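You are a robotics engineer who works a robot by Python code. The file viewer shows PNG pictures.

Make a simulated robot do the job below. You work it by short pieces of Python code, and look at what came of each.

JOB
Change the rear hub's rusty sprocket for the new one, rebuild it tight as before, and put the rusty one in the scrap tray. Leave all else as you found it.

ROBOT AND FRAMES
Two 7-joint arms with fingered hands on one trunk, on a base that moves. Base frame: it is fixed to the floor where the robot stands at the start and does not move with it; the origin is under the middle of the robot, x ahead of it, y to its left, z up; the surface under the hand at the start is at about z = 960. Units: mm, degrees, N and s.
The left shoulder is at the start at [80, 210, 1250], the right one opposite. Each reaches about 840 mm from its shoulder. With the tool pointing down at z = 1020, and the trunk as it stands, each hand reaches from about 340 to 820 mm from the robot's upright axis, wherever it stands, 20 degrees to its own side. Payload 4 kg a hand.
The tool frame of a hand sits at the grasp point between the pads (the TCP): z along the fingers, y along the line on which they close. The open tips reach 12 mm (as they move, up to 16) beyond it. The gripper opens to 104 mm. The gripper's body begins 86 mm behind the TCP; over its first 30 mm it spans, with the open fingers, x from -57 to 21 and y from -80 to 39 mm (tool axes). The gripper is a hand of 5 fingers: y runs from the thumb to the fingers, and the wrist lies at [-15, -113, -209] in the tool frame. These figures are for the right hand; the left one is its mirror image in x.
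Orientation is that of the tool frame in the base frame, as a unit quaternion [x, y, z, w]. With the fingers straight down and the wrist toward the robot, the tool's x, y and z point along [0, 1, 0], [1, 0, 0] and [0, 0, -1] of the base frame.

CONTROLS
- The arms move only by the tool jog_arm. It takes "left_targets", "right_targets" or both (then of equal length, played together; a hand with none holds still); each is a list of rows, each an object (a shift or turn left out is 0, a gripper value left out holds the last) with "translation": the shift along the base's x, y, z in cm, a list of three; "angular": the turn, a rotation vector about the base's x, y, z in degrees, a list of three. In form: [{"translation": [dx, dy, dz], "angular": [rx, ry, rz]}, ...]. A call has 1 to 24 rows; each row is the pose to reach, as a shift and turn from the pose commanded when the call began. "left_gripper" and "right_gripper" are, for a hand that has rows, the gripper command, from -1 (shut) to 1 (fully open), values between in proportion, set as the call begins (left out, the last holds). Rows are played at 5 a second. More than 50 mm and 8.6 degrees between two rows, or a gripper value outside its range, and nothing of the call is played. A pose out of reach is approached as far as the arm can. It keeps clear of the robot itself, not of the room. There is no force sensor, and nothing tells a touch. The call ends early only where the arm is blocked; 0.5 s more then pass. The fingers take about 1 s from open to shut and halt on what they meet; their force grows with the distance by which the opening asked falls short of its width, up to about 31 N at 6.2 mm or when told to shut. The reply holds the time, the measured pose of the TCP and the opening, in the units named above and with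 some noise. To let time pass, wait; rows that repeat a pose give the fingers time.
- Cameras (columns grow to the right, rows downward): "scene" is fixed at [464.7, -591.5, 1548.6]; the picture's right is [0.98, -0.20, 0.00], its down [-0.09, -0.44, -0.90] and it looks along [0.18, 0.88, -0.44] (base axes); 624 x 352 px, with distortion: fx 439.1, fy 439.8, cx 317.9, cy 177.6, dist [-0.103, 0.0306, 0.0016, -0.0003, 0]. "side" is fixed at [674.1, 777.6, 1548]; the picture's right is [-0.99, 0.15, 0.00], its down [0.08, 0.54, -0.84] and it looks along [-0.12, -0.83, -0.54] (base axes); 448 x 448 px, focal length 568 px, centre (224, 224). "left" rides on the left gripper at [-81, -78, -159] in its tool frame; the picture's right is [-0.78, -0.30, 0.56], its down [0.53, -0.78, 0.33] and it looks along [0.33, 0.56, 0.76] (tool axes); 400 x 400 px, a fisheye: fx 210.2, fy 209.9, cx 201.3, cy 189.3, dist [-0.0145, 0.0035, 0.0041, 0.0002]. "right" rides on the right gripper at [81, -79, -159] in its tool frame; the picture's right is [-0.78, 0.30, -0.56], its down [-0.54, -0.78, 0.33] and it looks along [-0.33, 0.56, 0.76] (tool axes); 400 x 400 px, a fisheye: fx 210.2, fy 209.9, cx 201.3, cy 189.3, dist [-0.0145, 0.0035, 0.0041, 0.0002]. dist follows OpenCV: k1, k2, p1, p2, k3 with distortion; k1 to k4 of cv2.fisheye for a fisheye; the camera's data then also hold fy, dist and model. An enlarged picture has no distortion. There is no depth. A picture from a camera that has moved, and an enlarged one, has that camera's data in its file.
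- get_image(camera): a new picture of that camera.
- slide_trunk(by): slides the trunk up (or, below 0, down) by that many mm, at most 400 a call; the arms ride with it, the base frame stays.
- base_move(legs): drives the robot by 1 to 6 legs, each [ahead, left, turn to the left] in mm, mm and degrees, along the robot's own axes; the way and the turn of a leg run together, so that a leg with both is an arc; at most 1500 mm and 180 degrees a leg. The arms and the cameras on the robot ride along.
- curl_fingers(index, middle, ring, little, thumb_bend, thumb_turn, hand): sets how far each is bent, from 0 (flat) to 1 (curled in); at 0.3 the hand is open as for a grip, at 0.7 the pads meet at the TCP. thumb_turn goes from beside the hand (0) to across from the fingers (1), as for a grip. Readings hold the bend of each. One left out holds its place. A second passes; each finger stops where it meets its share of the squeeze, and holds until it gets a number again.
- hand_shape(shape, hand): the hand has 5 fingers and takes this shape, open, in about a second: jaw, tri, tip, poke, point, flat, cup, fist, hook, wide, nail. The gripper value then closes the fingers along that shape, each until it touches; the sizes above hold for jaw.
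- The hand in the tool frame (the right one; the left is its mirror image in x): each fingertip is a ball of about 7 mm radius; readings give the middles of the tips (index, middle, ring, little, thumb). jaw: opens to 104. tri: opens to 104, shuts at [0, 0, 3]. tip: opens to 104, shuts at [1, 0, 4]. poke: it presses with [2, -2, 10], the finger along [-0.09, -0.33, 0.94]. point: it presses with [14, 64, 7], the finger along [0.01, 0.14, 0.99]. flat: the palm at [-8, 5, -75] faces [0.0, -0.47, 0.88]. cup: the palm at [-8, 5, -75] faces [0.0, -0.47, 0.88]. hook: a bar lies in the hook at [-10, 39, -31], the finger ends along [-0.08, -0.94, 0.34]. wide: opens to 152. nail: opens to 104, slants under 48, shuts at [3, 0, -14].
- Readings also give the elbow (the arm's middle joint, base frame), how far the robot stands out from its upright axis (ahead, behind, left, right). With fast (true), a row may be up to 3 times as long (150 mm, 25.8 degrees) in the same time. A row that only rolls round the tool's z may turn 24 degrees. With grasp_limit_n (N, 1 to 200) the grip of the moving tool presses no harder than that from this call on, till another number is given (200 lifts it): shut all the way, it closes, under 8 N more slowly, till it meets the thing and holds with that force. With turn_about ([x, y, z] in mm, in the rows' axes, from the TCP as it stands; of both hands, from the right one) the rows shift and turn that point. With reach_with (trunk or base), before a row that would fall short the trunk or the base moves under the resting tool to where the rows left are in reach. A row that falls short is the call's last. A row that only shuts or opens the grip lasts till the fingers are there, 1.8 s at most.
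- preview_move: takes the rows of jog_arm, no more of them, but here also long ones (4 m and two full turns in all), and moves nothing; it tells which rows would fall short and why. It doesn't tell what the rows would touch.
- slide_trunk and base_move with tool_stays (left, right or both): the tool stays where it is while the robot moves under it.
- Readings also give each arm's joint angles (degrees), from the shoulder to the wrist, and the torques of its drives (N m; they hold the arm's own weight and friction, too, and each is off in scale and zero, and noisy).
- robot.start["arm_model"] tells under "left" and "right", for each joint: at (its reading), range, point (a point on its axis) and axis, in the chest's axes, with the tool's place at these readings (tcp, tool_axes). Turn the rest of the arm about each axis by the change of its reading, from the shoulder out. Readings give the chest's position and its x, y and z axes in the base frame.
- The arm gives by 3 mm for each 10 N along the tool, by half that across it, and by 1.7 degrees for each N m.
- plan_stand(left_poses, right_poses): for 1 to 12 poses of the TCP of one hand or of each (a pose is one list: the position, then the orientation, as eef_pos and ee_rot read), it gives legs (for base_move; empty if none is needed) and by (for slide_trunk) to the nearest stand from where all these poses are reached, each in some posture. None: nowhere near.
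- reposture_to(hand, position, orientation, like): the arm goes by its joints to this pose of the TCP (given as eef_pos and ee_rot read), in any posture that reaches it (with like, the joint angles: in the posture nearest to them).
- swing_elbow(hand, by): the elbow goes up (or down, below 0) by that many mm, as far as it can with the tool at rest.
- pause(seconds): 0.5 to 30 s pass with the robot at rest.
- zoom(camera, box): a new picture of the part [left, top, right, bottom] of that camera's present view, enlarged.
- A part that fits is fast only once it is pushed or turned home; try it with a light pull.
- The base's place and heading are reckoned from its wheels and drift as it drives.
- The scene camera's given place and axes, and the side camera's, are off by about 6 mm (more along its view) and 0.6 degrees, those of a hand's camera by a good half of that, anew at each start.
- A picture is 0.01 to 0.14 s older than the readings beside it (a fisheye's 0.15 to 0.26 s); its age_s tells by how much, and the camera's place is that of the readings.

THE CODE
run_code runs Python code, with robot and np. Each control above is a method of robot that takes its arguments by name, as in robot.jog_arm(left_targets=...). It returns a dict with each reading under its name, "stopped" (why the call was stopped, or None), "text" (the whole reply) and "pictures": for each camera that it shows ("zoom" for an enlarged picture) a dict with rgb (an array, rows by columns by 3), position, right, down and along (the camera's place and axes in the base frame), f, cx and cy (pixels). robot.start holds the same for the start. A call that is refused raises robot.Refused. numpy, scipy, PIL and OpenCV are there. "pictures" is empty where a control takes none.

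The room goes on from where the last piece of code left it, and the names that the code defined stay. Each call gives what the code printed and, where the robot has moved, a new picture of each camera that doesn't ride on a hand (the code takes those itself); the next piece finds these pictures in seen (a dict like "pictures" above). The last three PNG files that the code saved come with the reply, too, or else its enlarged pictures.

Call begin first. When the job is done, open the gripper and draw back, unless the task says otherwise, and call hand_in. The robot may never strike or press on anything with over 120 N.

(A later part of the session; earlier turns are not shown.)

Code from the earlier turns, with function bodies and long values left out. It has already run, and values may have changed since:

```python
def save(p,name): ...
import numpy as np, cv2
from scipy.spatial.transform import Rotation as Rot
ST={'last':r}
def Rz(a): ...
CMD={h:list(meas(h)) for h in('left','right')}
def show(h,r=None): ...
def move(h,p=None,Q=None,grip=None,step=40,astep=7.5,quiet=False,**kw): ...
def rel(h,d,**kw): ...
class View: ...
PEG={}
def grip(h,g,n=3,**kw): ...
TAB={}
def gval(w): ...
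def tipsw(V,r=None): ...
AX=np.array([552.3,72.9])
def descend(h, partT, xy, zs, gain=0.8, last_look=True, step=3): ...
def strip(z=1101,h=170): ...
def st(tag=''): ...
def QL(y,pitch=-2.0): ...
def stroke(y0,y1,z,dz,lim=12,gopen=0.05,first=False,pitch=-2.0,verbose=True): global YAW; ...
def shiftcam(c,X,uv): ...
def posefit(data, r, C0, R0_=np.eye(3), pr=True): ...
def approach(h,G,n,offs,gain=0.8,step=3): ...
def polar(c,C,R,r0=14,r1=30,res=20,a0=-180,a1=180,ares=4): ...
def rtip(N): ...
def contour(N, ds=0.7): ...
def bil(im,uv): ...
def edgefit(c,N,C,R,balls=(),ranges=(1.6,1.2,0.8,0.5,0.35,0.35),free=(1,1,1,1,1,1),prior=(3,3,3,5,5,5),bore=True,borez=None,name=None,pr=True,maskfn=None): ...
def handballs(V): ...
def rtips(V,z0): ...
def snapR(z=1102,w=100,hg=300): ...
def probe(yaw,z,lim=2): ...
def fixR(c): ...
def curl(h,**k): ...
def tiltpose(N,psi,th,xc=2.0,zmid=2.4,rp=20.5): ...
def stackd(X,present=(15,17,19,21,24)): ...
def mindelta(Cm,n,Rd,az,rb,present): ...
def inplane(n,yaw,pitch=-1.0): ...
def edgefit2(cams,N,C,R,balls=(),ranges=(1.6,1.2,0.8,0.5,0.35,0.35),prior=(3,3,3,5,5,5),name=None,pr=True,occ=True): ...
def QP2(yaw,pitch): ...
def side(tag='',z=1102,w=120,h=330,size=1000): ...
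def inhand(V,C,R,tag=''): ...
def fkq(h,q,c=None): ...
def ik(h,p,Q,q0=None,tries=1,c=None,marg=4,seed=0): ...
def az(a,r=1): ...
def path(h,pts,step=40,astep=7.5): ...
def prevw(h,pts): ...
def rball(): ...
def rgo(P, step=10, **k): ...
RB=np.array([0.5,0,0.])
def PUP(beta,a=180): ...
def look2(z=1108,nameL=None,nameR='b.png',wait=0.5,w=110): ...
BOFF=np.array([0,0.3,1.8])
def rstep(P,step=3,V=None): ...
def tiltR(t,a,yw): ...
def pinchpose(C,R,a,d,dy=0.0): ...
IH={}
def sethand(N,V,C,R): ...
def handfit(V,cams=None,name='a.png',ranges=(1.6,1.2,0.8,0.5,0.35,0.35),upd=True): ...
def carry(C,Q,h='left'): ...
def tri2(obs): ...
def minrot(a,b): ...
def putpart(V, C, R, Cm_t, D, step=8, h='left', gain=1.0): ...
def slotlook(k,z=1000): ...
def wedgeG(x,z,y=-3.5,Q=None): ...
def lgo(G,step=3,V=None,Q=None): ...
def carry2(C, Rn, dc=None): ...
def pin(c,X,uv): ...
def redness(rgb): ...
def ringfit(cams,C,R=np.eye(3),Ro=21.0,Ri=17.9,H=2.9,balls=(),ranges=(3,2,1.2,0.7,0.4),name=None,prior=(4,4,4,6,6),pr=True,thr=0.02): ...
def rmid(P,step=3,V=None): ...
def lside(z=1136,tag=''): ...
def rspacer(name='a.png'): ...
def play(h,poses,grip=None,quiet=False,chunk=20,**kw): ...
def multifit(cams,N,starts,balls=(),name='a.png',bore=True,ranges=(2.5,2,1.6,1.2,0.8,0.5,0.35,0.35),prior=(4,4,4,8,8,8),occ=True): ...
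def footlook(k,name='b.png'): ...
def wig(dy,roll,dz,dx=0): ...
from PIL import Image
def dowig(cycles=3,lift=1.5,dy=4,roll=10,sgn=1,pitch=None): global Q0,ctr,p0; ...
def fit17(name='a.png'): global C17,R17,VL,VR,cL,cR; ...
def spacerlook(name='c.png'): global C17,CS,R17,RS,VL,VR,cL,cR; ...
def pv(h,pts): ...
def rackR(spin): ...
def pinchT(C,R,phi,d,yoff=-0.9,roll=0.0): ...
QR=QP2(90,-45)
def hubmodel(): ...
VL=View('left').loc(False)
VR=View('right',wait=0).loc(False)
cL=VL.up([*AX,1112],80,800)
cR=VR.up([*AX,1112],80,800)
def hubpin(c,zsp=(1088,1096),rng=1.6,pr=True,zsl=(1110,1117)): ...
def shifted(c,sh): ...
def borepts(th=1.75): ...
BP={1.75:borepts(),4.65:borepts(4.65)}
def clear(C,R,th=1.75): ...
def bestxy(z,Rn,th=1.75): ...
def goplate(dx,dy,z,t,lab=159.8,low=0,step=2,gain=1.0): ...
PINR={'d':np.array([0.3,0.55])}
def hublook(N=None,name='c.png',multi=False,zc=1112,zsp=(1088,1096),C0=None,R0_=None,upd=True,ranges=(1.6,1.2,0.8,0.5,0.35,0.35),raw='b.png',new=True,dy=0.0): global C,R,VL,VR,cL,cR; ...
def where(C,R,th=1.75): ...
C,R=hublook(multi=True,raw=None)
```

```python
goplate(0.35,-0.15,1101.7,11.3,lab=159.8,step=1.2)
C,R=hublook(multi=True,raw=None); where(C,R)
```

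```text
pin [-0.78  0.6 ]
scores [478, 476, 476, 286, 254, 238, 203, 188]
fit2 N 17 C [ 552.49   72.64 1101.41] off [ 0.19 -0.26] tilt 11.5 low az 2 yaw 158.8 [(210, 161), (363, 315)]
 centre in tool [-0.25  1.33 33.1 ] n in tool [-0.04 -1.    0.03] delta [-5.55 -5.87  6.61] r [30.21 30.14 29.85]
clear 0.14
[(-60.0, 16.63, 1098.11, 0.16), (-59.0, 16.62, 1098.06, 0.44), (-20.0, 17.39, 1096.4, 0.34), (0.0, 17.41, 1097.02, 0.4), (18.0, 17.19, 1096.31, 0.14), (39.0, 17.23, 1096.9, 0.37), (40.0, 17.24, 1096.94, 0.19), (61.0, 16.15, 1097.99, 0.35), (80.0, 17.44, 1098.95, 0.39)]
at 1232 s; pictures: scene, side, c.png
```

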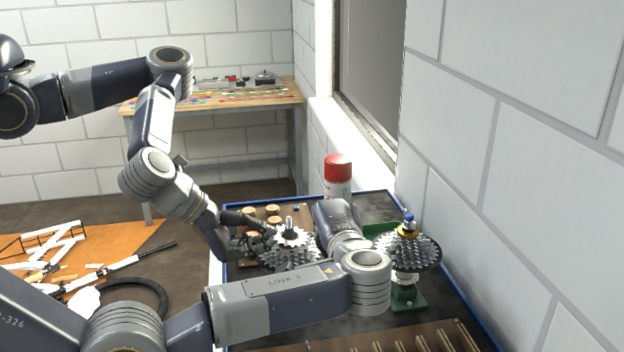

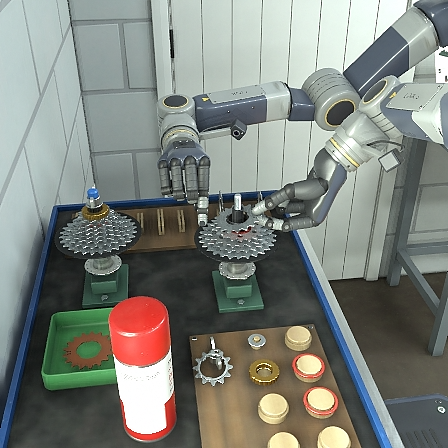

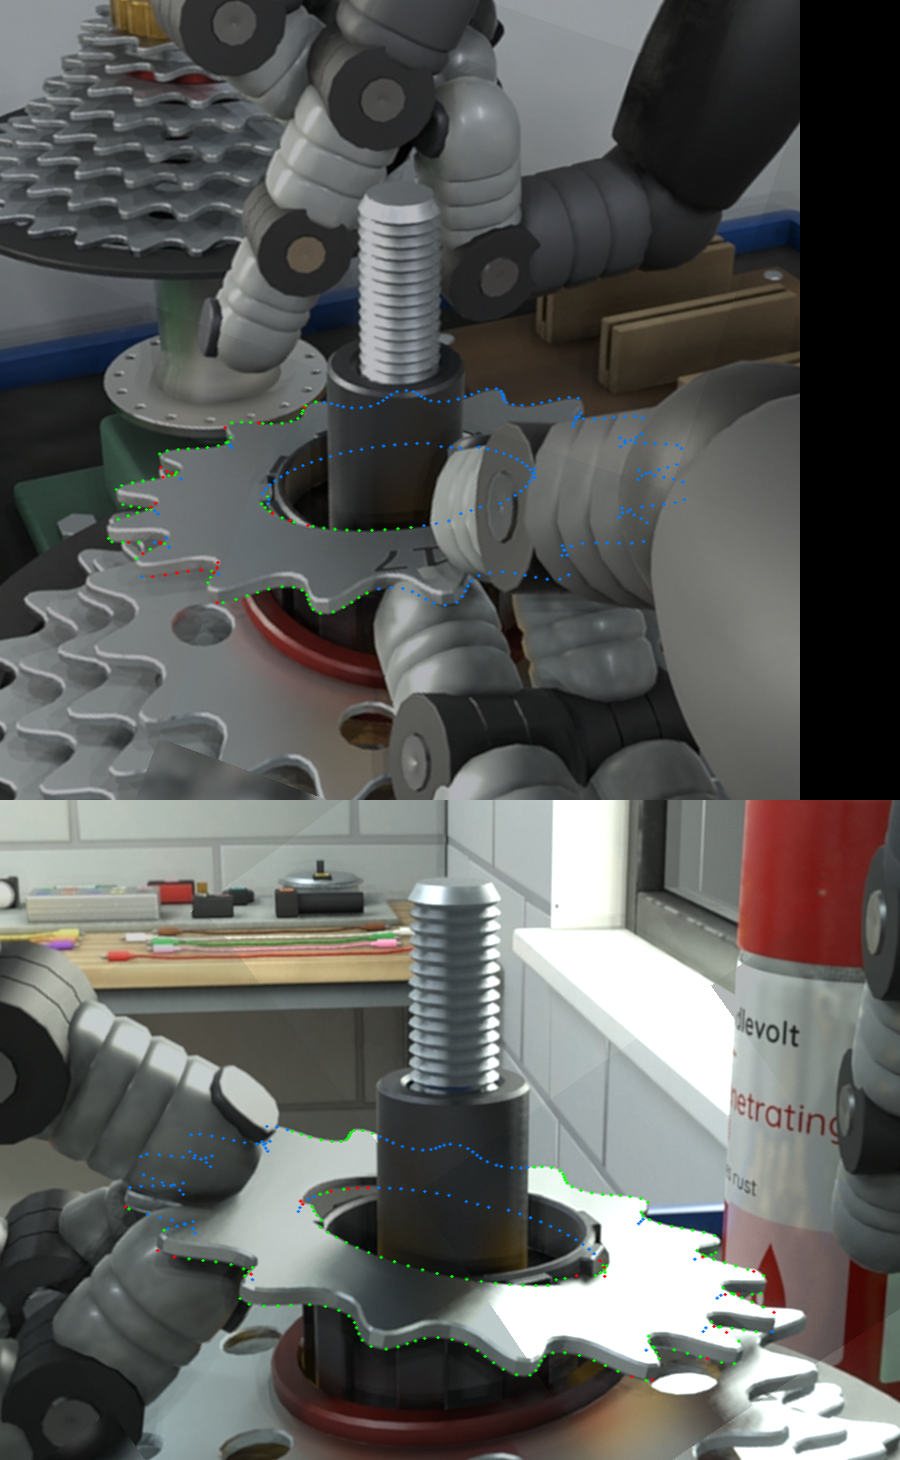

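```python
goplate(0.25,-0.1,1099.9,11.0,lab=159.8,step=1.2)
C,R=hublook(multi=True,raw=None,name='a.png'); where(C,R)
p=CMD['left'][0]
play('left',[(p+[0,0,0.7],CMD['left'][1]),(p+[0,0,1.5],CMD['left'][1])]+[(p+[0,0,2],CMD['left'][1])]*3,grip=gval(7),quiet=True); st()
VR=View('right').loc(False); save(VR.up([*AX,1100],100,900,hgt=660),'b.png')
rel('left',[-14,0,0],step=2,quiet=True)
VR=View('right').loc(False); save(VR.up([*AX,1100],100,900,hgt=660),'c.png')
```

```text
pin [-0.85  0.66]
scores [472, 471, 300, 267, 243, 221, 197, 150]
fit2 N 17 C [ 552.57   72.24 1100.53] off [ 0.27 -0.66] tilt 11.1 low az 9 yaw 158.5 [(203, 154), (358, 317)]
 centre in tool [ 0.09  0.91 32.98] n in tool [-0.08 -1.    0.03] delta [-5.94 -5.71  6.27] r [30.99 30.28 29.7 ]
clear -0.09
[(-61.0, 17.11, 1097.68, 0.06), (0.0, 17.35, 1095.41, 0.41), (18.0, 17.13, 1095.44, 0.08), (39.0, 16.99, 1095.9, 0.3), (57.0, 16.96, 1096.55, -0.09), (60.0, 15.77, 1096.83, -0.03), (81.0, 17.0, 1097.74, -0.05), (119.0, 17.06, 1100.83, 0.41), (121.0, 17.12, 1100.02, 0.07)]
 pos [ 518.7   72.9 1108.2] err [ 0.75 -3.26  2.53] rot [-0.31  0.32 -0.06] w 7.3 [[-7.8, 9.3, 4.0], [9.6, 9.9, 2.9], [0.3, -11.3, 2.7]] F [ 0.2  -0.38  0.81] t7 0.0
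at 1238 s; pictures: scene, side, a.png, b.png, c.png
```

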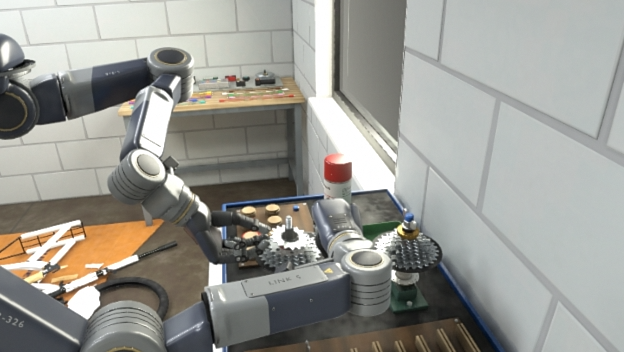

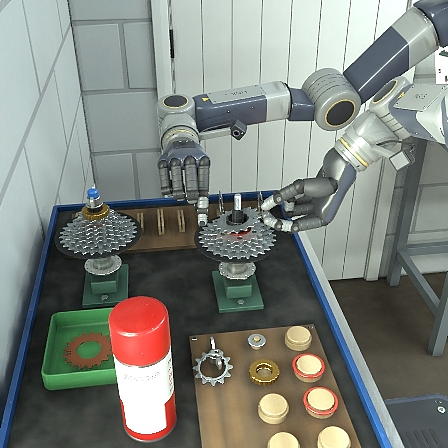

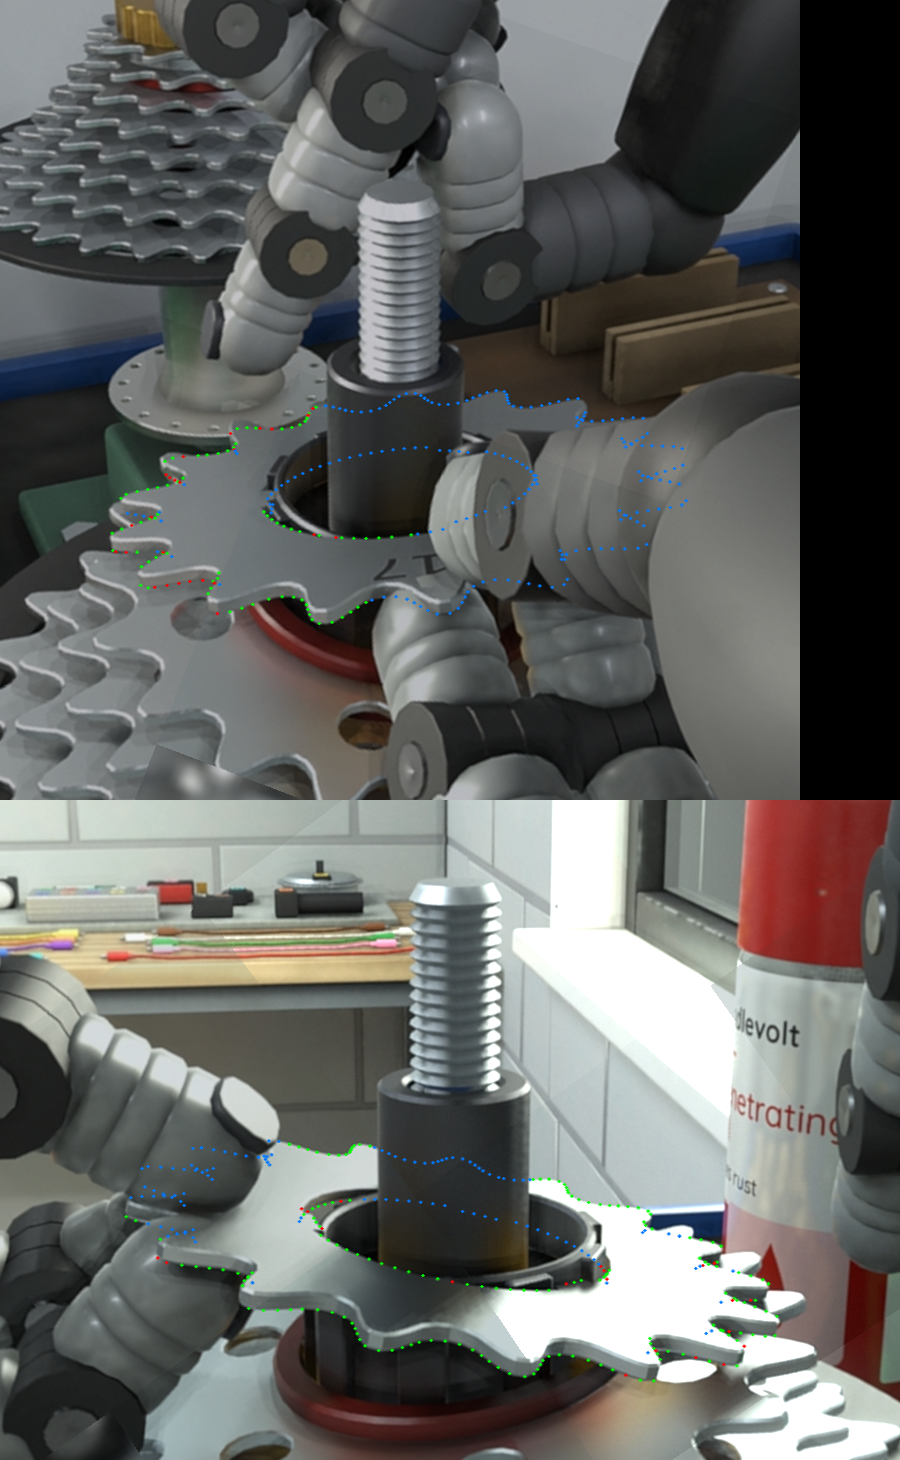

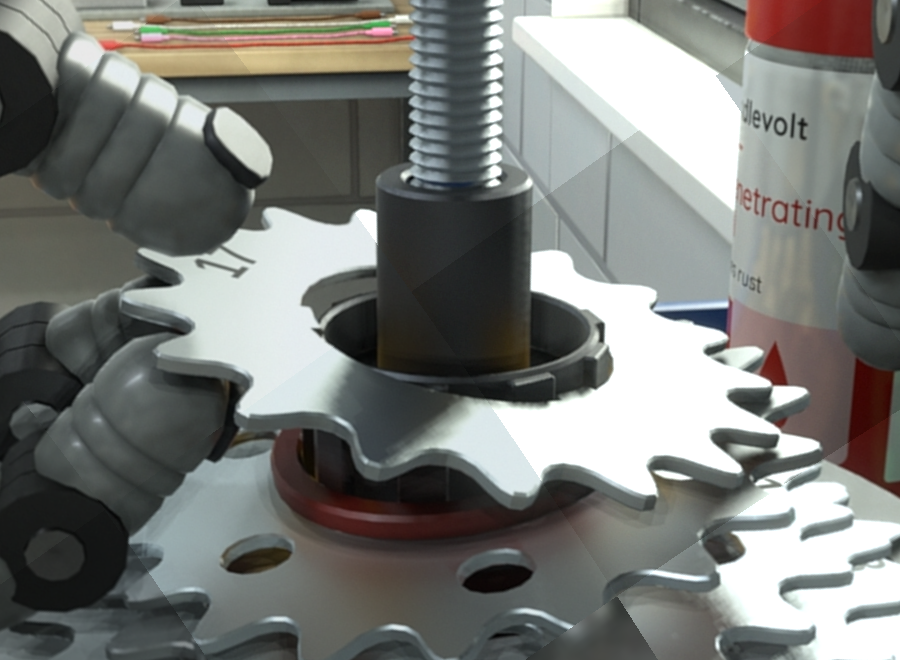

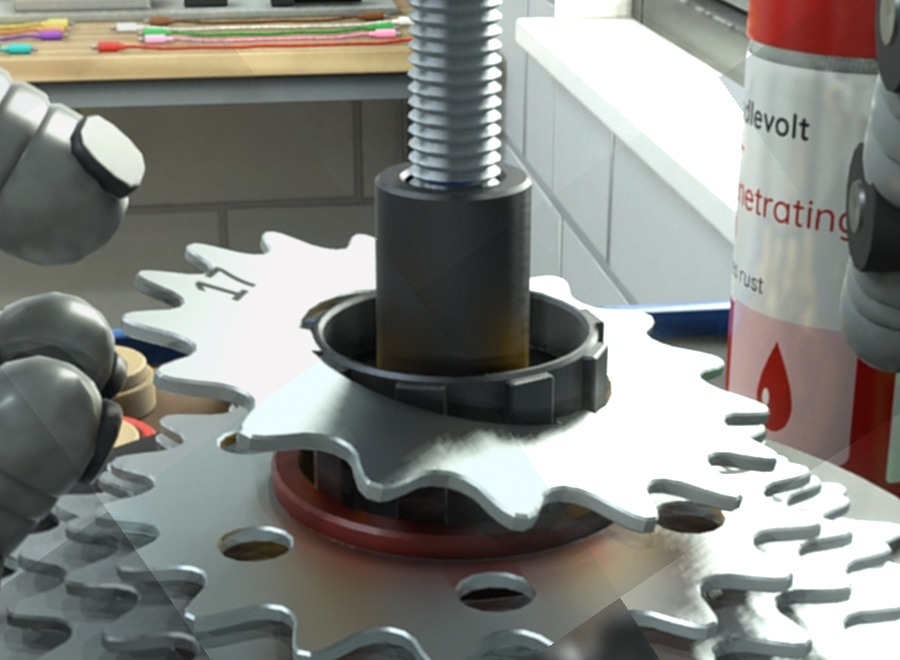

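```python
def freelook(N,starts,name='c.png',zc=1105,zsp=None,raw=None,bore=False):
    global VL,VR,cL,cR,C,R
    VL=View('left').loc(False); VR=View('right',wait=0).loc(False)
    cL=VL.up([*AX,zc],100,800); cR=VR.up([*AX,zc],100,900,hgt=760)
    sL=hubpin(cL,zsp,zsl=(1105,1117)); d=PINR['d']; sR=-(d[0]*np.array(cR['right'])+d[1]*np.array(cR['down']))-PINR.get('along',0)*np.array(cR['along'])
    cL=shifted(cL,sL); cR=shifted(cR,sR); VL.p=VL.p+sL; VR.p=VR.p+sR
    if raw: save(cL,raw)
    C,R=multifit([cL,cR],N,starts,balls=handballs(VL),name=name,bore=bore,ranges=(2,1.6,1.2,0.8,0.5,0.35,0.35))
    th=4.65 if N==12 else 1.75
    print('label az %.1f clear %.2f'%(np.degrees(np.arctan2(R[1,0],R[0,0])),clear(C,R,th))); where(C,R,th); return C,R
C,R=freelook(17,[(np.array([AX[0]+.3,AX[1],z]),tiltR(t,a,159.5)) for z in (1097,1098.5) for t in (10,13) for a in (-12,0,12)],raw='a.png')
```

```text
pin [-0.86  0.07]
scores [460, 460, 438, 438, 302, 300, 296, 296, 292, 247, 223, 197]
fit2 N 17 C [ 552.5    72.16 1098.27] off [ 0.2  -0.74] tilt 12.6 low az -14 yaw 158.6 [(212, 107), (365, 328)]
label az 159.4 clear -0.12
[(-176.0, 16.19, 1100.89, 0.39), (-158.0, 16.49, 1100.44, -0.06), (-61.0, 16.84, 1094.02, -0.11), (-20.0, 17.39, 1092.71, 0.34), (0.0, 17.18, 1092.85, 0.37), (18.0, 17.09, 1093.36, 0.04), (39.0, 17.07, 1094.35, 0.33), (41.0, 17.07, 1094.46, 0.02), (77.0, 15.87, 1098.46, 0.07), (97.0, 16.93, 1099.78, -0.12), (119.0, 16.94, 1100.1, 0.33), (126.0, 16.93, 1100.38, -0.12), (160.0, 17.26, 1100.4, 0.21)]
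at 1239 s; pictures: scene, side, a.png, c.png
```

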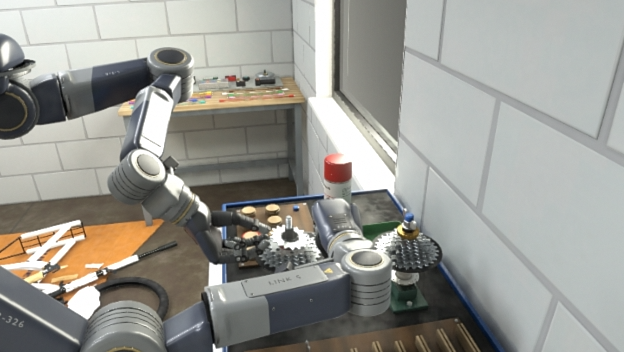

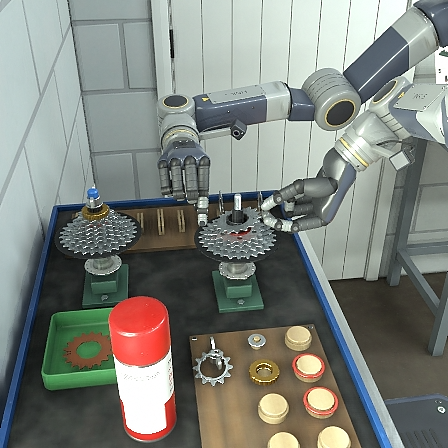

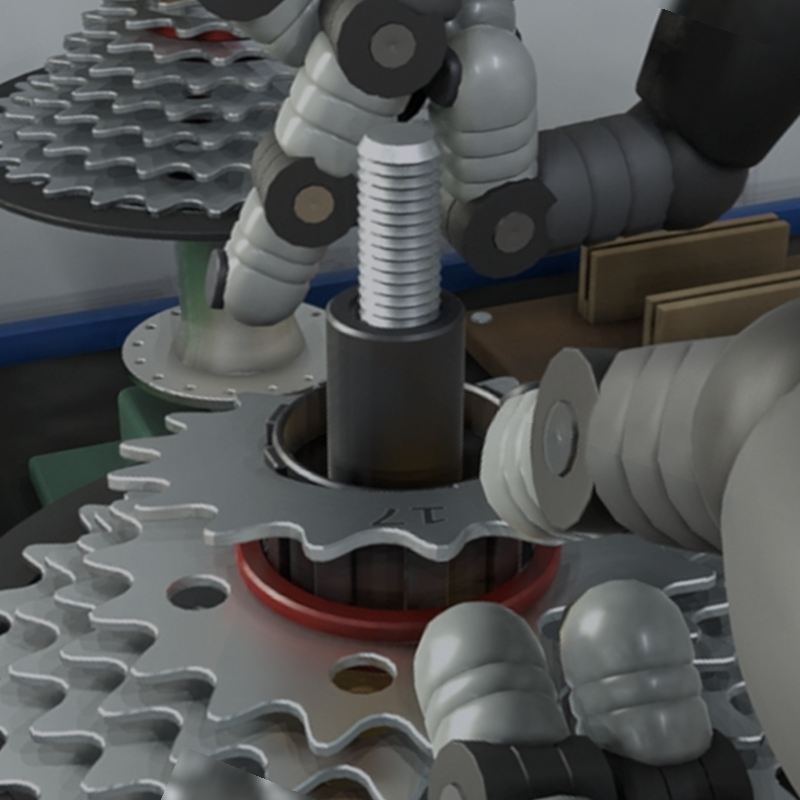

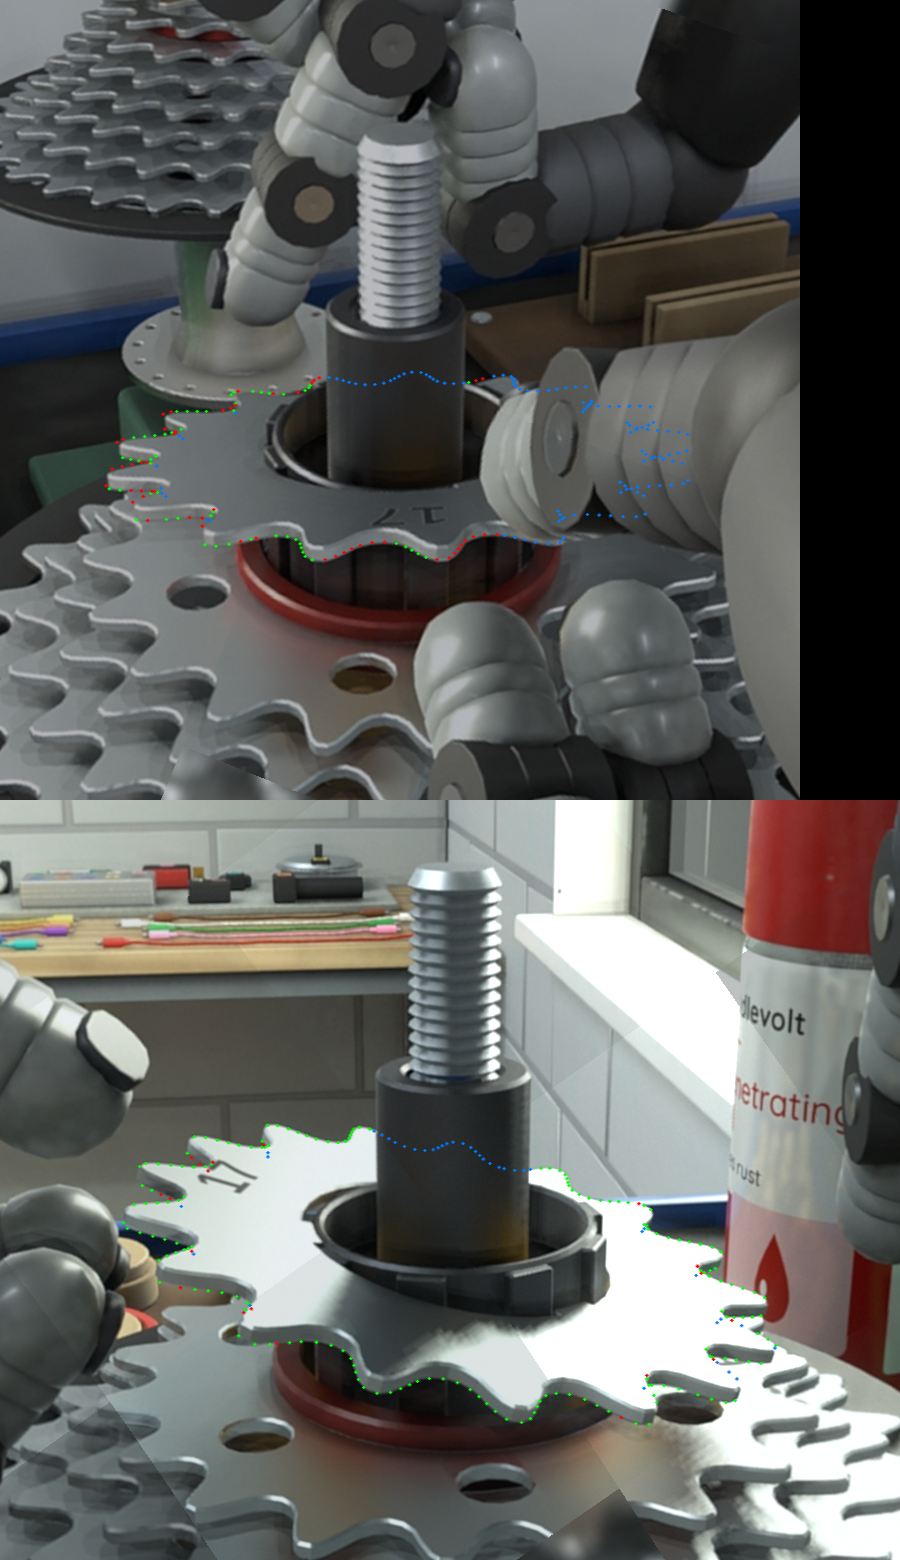

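```python
RHOME=(CMD['right'][0].copy(),CMD['right'][1].copy())
print(BOFF,RB,rball(), tipsw(VR)[0])
rel('left',[-12,0,4],step=6,quiet=True)
pts=[([612,15,1112],QR),([549,12,1105],QR)]
t=pv('right',pts); print(t)
if 'every row' in t:
    play('right',path('right',pts,step=15),quiet=True)
    rstep([548.5,22,1097],step=4)
    rstep([548.5,27,1096.8],step=2)
    VR=View('right').loc(False); print(tipsw(VR)[0]+BOFF,len(VR.obs)); c=VR.up([*AX,1098],110,900,hgt=760); save(c,'b.png')
```

```text
[0.  0.3 1.8] [0.5 0.  0. ] [2.3 1.2 2.9] [ 604.73   73.19 1099.22]
every row is in reach
 ball [ 544.9    16.48 1110.1 ] e [  3.6    5.52 -13.1 ]
 ball [ 548.29   22.13 1096.42] e [0.21 4.87 0.38]
[ 548.06   26.31 1095.6 ] 1
at 1246 s; pictures: scene, side, b.png
```

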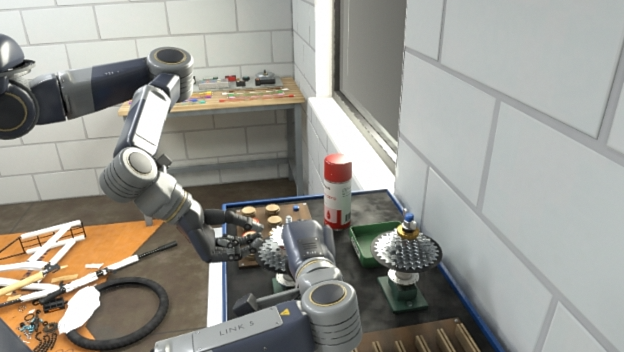

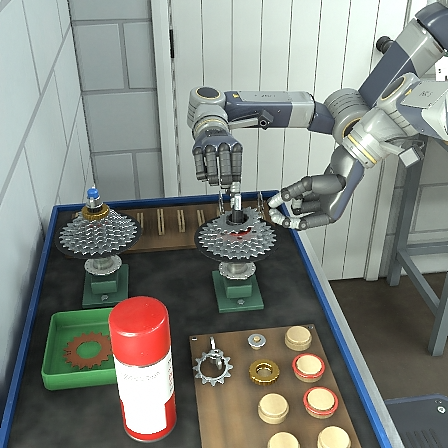

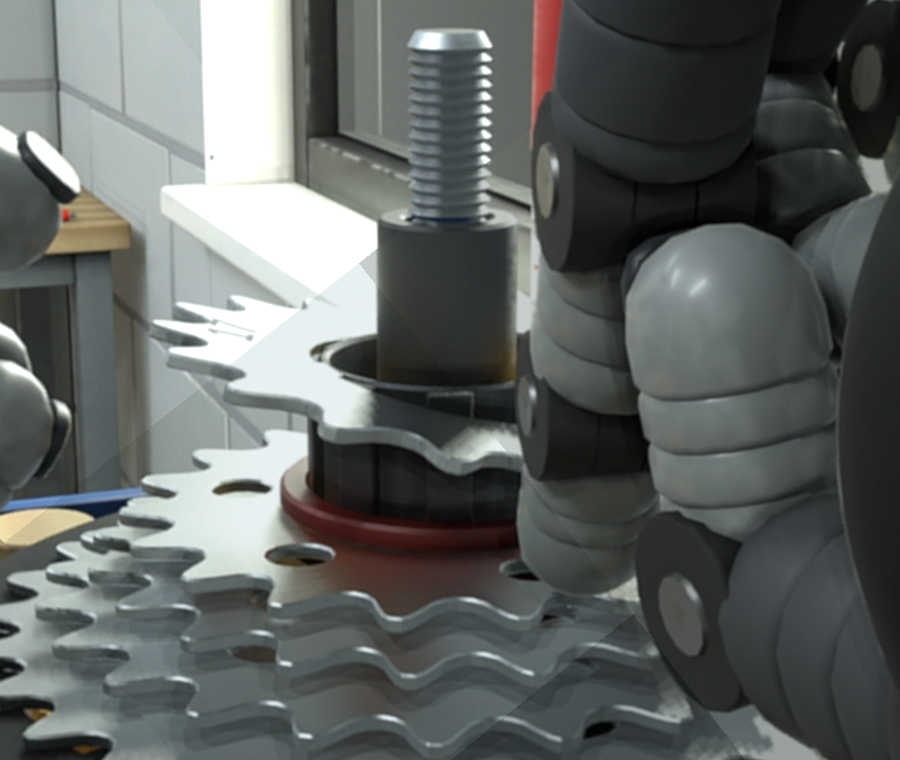

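```python
ims=[]
for k in range(4):
    rel('right',[0,1.5,0.2],quiet=True)
    VR=View('right').loc(False); print(tipsw(VR)[0]+BOFF); ims.append(VR.up([*AX,1095],90,500,hgt=330)['rgb'])
Image.fromarray(np.vstack([np.hstack(ims[:2]),np.hstack(ims[2:])])).save('b.png')
VL=View('left').loc(False); save(VL.up([*AX,1100],110,700),'a.png')
```

```text
[ 548.38   27.57 1095.43]
[ 548.69   29.33 1095.72]
[ 548.22   31.4  1095.29]
[ 547.82   32.65 1095.53]
at 1250 s; pictures: scene, side, b.png, a.png
```

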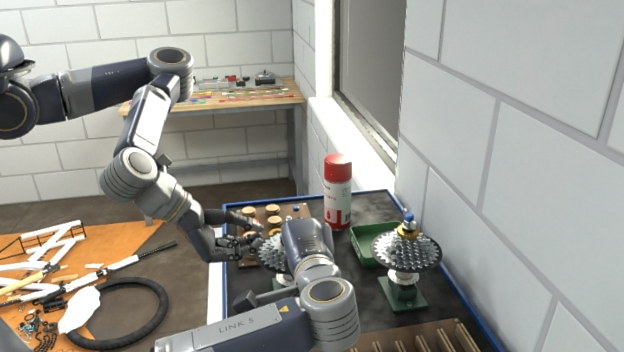

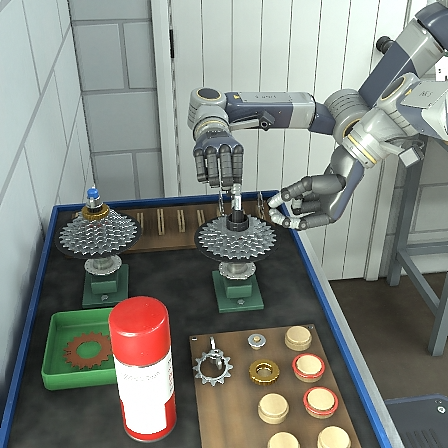

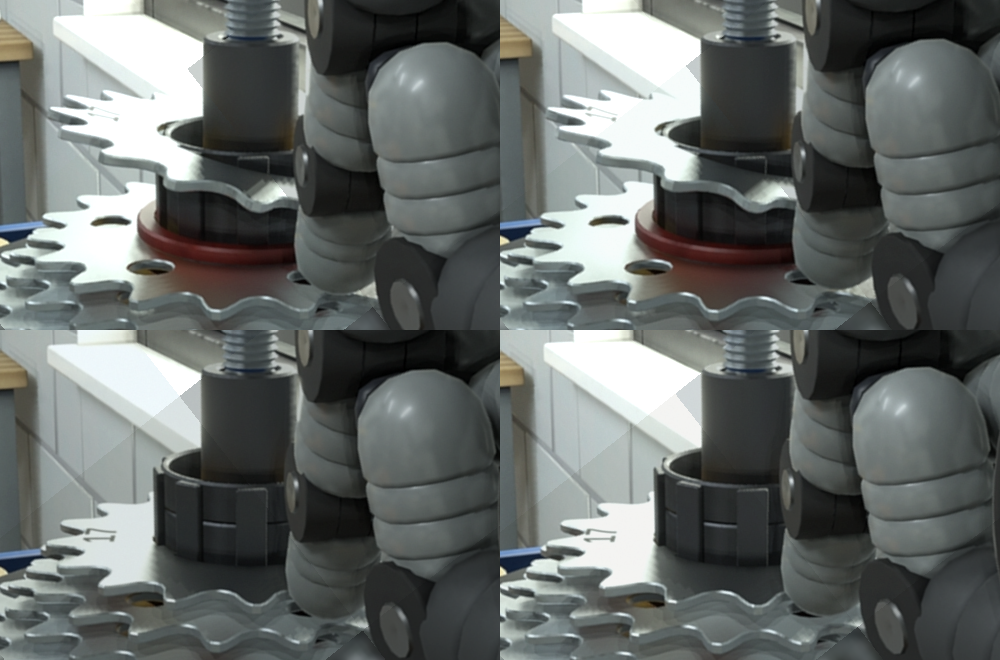

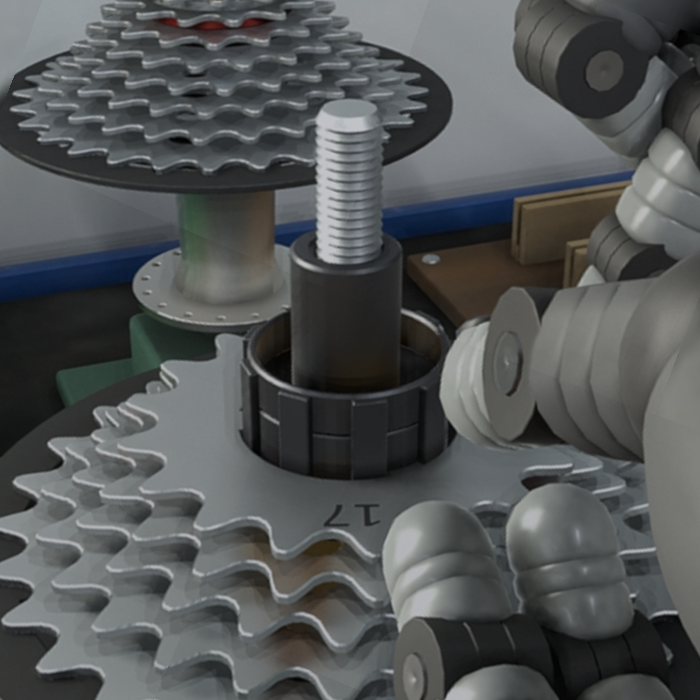

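```python
rel('right',[0,-15,5],step=8,quiet=True)
move('right',[622,-12,1102],QR,step=20,quiet=True)
VL=View('left').loc(False); VR=View('right',wait=0).loc(False)
cL=VL.up([*AX,1100],110,800); cR=VR.up([*AX,1100],110,900,hgt=760)
cL=shifted(cL,hubpin(cL,(1089,1098),zsl=(1103,1117))); cR=shifted(cR,hubpin(cR,(1089,1098),zsl=(1103,1117)))
C,R=multifit([cL,cR],17,[(np.array([*AX,1087.2]),Rz(159.8+d)) for d in(-1,1)],balls=handballs(VL),bore=False,ranges=(1.2,0.8,0.5,0.35,0.35))
```

```text
pin [-0.59  0.15]
 pin [0.16 1.55]
scores [317, 314]
fit2 N 17 C [ 553.16   72.41 1086.95] off [ 0.86 -0.49] tilt 0.2 low az -133 yaw 159.7 [(192, 175), (237, 137)]
at 1254 s; pictures: scene, side, a.png
```

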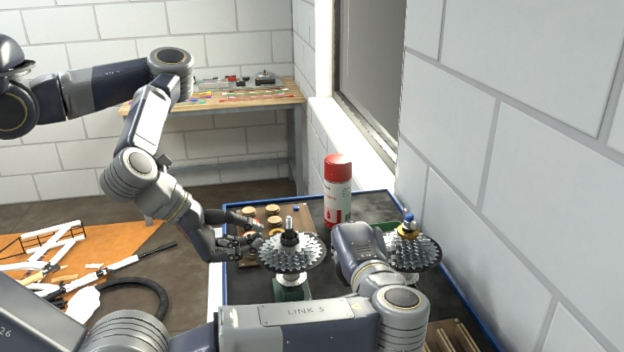

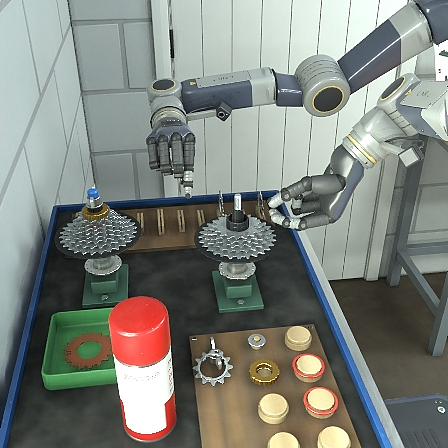

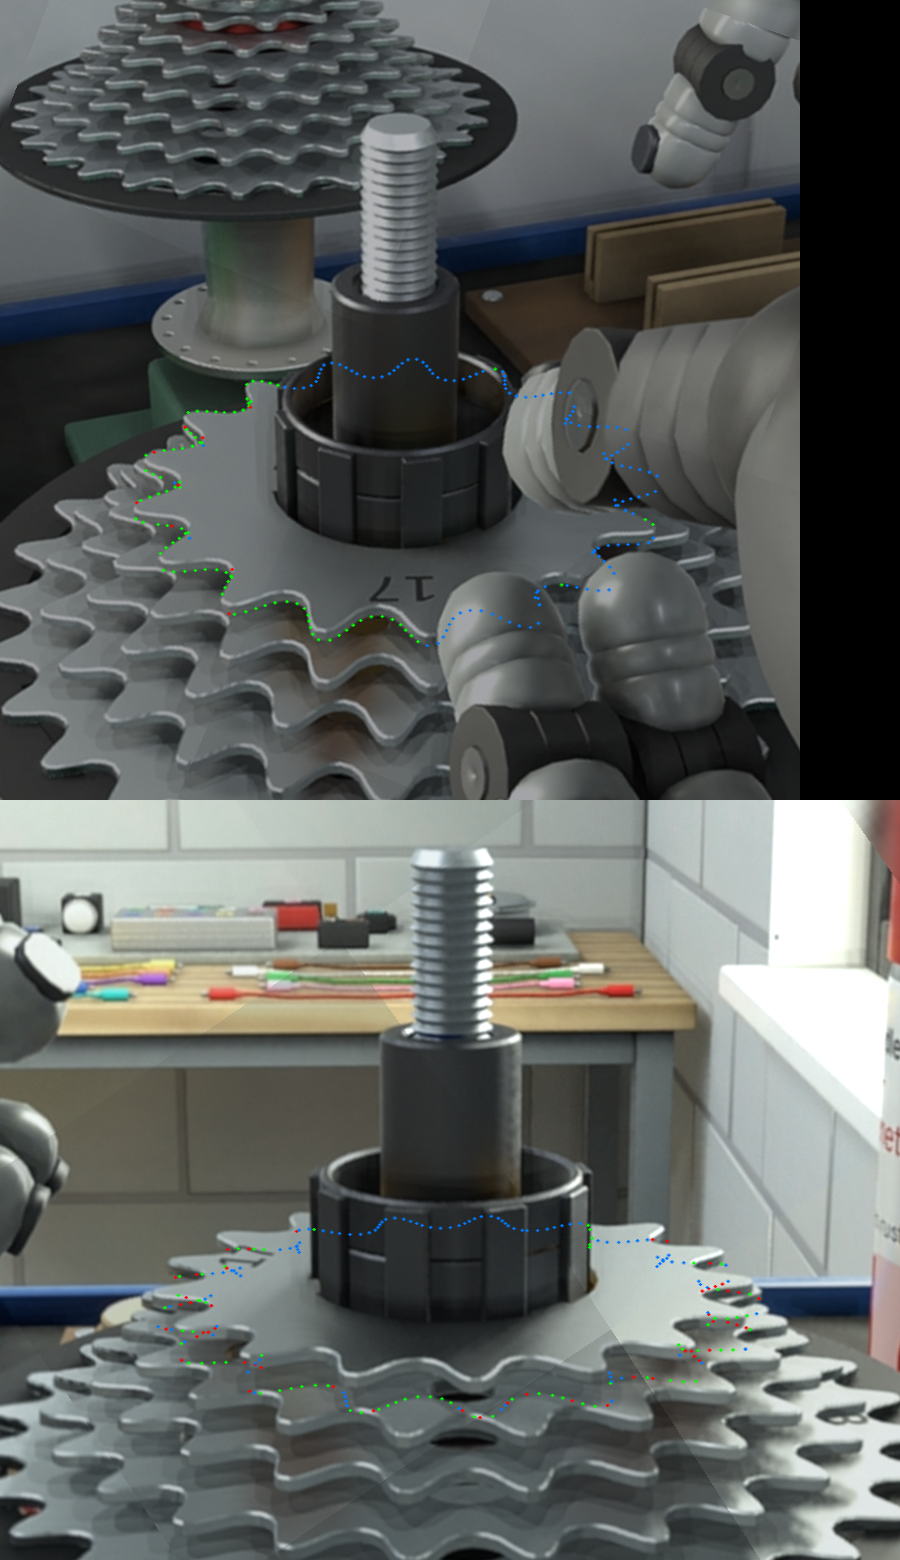

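```python
for row in TAB['tri']: print(row[0],row[1],row[2][[0,1,4]].tolist())
QS=QL(-40,0)
pts=[([480,75,1150],PUP(20,180)),([490,85,1200],PUP(30,180)),([495,110,1220],QP2(-140,35)),([495,160,1210],QP2(-100,10)),([490,260,1140],QS),([489,323,1030],QS)]
t=pv('left',pts+[([489,323,980],QS)]); print(t)
if 'every row' in t:
    play('left',path('left',pts,step=35),grip=gval(52),quiet=True); show('left')
    VL=View('left').loc(False); cL=VL.up([*PEG['B3'][:2],985],110,700)
    CS,RS=ringfit([cL],np.array([*PEG['B3'][:2],980.]),name='a.png',prior=(3,3,0.1,1,1)); print(len(VL.obs),VL.p,np.array(VL.r['left_fingertips'])[[0,1,4]])
```

```text
1 103.1 [[-9.0, 57.0, 4.7], [8.8, 59.2, 3.9], [-0.1, -59.1, 2.2]]
0.7 88.6 [[-7.9, 50.7, 3.8], [9.0, 50.4, 4.2], [0.1, -52.3, 3.3]]
0.4 74.1 [[-7.6, 43.5, 4.0], [8.7, 42.8, 4.1], [-0.2, -44.7, 2.9]]
0.1 55.6 [[-7.8, 35.0, 3.6], [9.1, 35.7, 4.5], [-0.2, -35.9, 3.3]]
-0.1 46.7 [[-8.0, 29.7, 4.2], [9.3, 29.8, 2.7], [0.4, -31.4, 3.1]]
-0.3 33.8 [[-8.4, 24.5, 3.9], [8.4, 25.5, 4.6], [-0.4, -25.6, 3.1]]
-0.5 25.5 [[-7.8, 19.9, 3.2], [8.2, 19.9, 4.4], [0.0, -21.1, 3.9]]
-0.7 13.0 [[-7.4, 13.8, 4.3], [9.1, 14.4, 3.9], [0.1, -15.4, 3.4]]
-1 0.1 [[-8.9, 2.7, 4.2], [10.5, 2.7, 1.9], [0.4, 1.8, 0.5]]
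every row is in reach
left t 1261.3 pos [ 491.7  320.5 1033.6] err [ 2.7 -2.5  3.6] roterr [-0.26 -0.25  0.05] w 50.9 J [77.3, 65.5, -86.6, 89.8, 85.0, -60.7, -33.5] stop None
ring C [488.87 323.77 979.99] off [-63.43 250.87] tilt 0.1 low az 83 [(152, 98)]
3 [ 491.88  321.23 1033.41] [[ -8.1  33.4   4.2]
 [  9.4  32.6   4. ]
 [  0.4 -34.2   3.3]]
at 1262 s; pictures: scene, side, a.png
```

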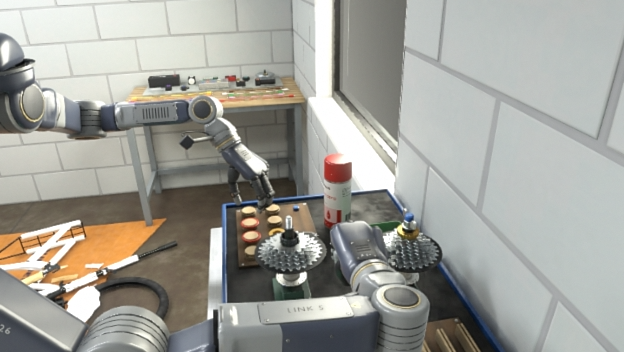

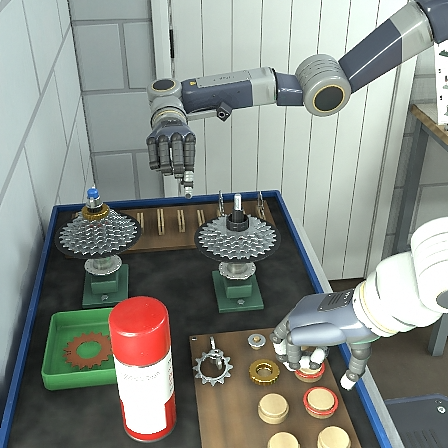

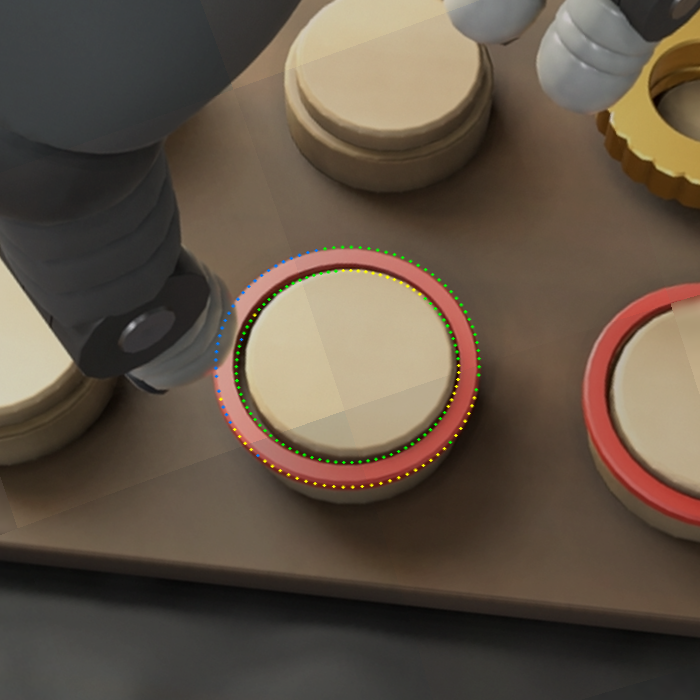

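```python
c1=cL
move('left',[489,323,1020],QL(35,0),quiet=True)
VL=View('left').loc(False); c2=VL.up([*PEG['B3'][:2],985],110,700); print(len(VL.obs))
move('left',[489,323,1005],QS,quiet=True)
VL=View('left').loc(False); c3=VL.up([*PEG['B3'][:2],985],110,700); print(len(VL.obs))
for cs in ([c1,c2],[c2,c3],[c1,c2,c3]):
    CS,RS=ringfit(cs,np.array([*PEG['B3'][:2],980.]),name='a.png' if len(cs)==2 else None,prior=(3,3,3,1,1))
for c in (c1,c2,c3): ringfit([c],np.array([*PEG['B3'][:2],980.]),prior=(3,3,6,1,1))
```

```text
3
3
ring C [488.2  323.73 981.29] off [-64.1  250.83] tilt 0.9 low az -22 [(156, 96), (156, 130)]
ring C [488.1  323.75 981.28] off [-64.2  250.85] tilt 0.3 low az -41 [(154, 122), (130, 106)]
ring C [488.12 323.72 981.28] off [-64.18 250.82] tilt 0.5 low az -36 [(156, 102), (155, 124), (132, 101)]
ring C [489.84 323.85 978.14] off [-62.46 250.95] tilt 1.7 low az 143 [(141, 113)]
ring C [488.2  324.55 979.93] off [-64.1  251.65] tilt 1.1 low az -73 [(154, 133)]
ring C [489.56 323.84 978.91] off [-62.74 250.94] tilt 4.2 low az 152 [(125, 94)]
at 1268 s; pictures: scene, side, a.png
```

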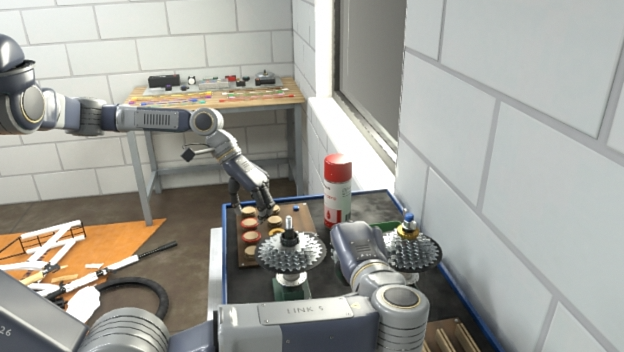

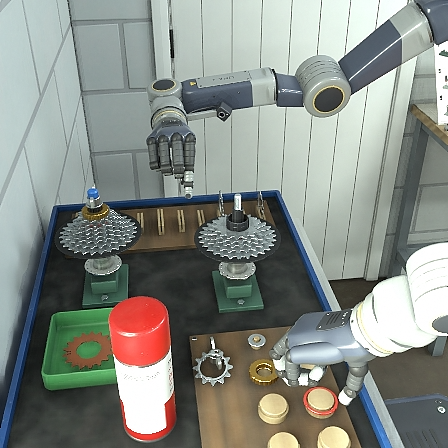

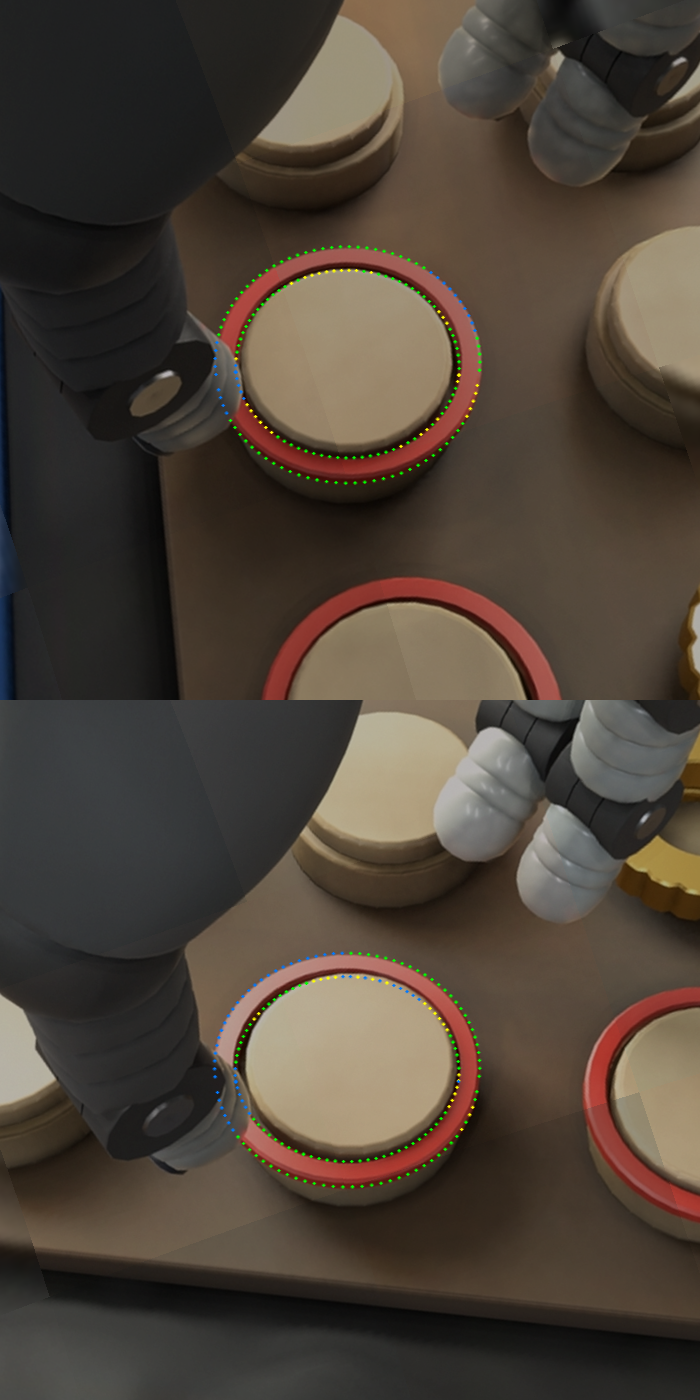

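```python
SPL=np.array([0.4,0.1,3.6])
V=descend('left',SPL,CS[:2],[988,982.5,980.8],gain=0.8,step=3)
X=V.p+V.R@SPL
if abs(X[2]-980.8)>0.4 or np.abs(X[:2]-CS[:2]).max()>0.8:
    V=descend('left',SPL,CS[:2],[980.8],gain=0.7)
print(grip('left',-1,n=6,grasp_limit_n=10))
def lspacer(name='a.png',prior=(2,2,0.4,4,4),C0=None):
    global VL,cL,CS,RS
    VL=View('left').loc(False); C=VL.p+VL.R@SPL if C0 is None else C0; cL=VL.up(C,80,700)
    CS,RS=ringfit([cL],C,VL.R@np.diag([1,-1,-1.]),name=name,balls=handballs(VL),prior=prior,ranges=(2,1.2,0.7,0.4))
    T=tipsw(VL)[[0,1,4]]-CS; print(' t',ST['last']['t'],len(VL.obs),'in hand',VL.R.T@(CS-VL.p),VL.R.T@RS[:,2],'w',VL.r['left_width'],'ball dz',T@RS[:,2],'r',np.linalg.norm(T,axis=1))
lspacer('b.png')
rel('left',[0,0,2],quiet=True); lspacer()
```

```text
at [ 491.38  321.23 1002.37] n 3 e [ -3.26   2.5  -14.37]
 at [488.09 323.43 987.41] n 3 e [ 0.03  0.3  -4.91]
 at [488.07 324.39 982.23] n 3 e [ 0.05 -0.66 -1.43]
 end [487.86 323.59 981.43] off [-0.26 -0.13] cmd-true [-1.04  1.34 -0.74]
 at [487.88 323.66 981.43] n 3 e [ 0.24  0.06 -0.63]
 end [488.87 323.51 980.56] off [ 0.75 -0.21] cmd-true [-1.89  1.47 -0.5 ]
(35.4, array([[ -9.1,  24.4,   4.5],
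       [  8.9,  23.9,   4.2],
       [ 24.5,  -5.1, -64.8],
       [ 35.3,  -6.9, -70.1],
       [ -0.4, -25.9,   2.2]]))
ring C [488.93 322.39 980.59] off [-63.37 249.49] tilt 3.8 low az -141 [(97, 72)]
 t 1277.0 3 in hand [-0.42  0.89  3.61] [-0.06 -0.01 -1.  ] w 35.4 ball dz [-0.49 -1.35  1.59] r [25.08 24.84 26.82]
ring C [488.19 322.28 982.77] off [-64.11 249.38] tilt 1.5 low az -69 [(98, 90)]
 t 1278.0 3 in hand [-1.17  0.6   3.61] [-0.01  0.03 -1.  ] w 35.4 ball dz [-0.08 -0.01  0.61] r [25.1  25.39 26.55]
at 1278 s; pictures: scene, side, b.png, a.png
```

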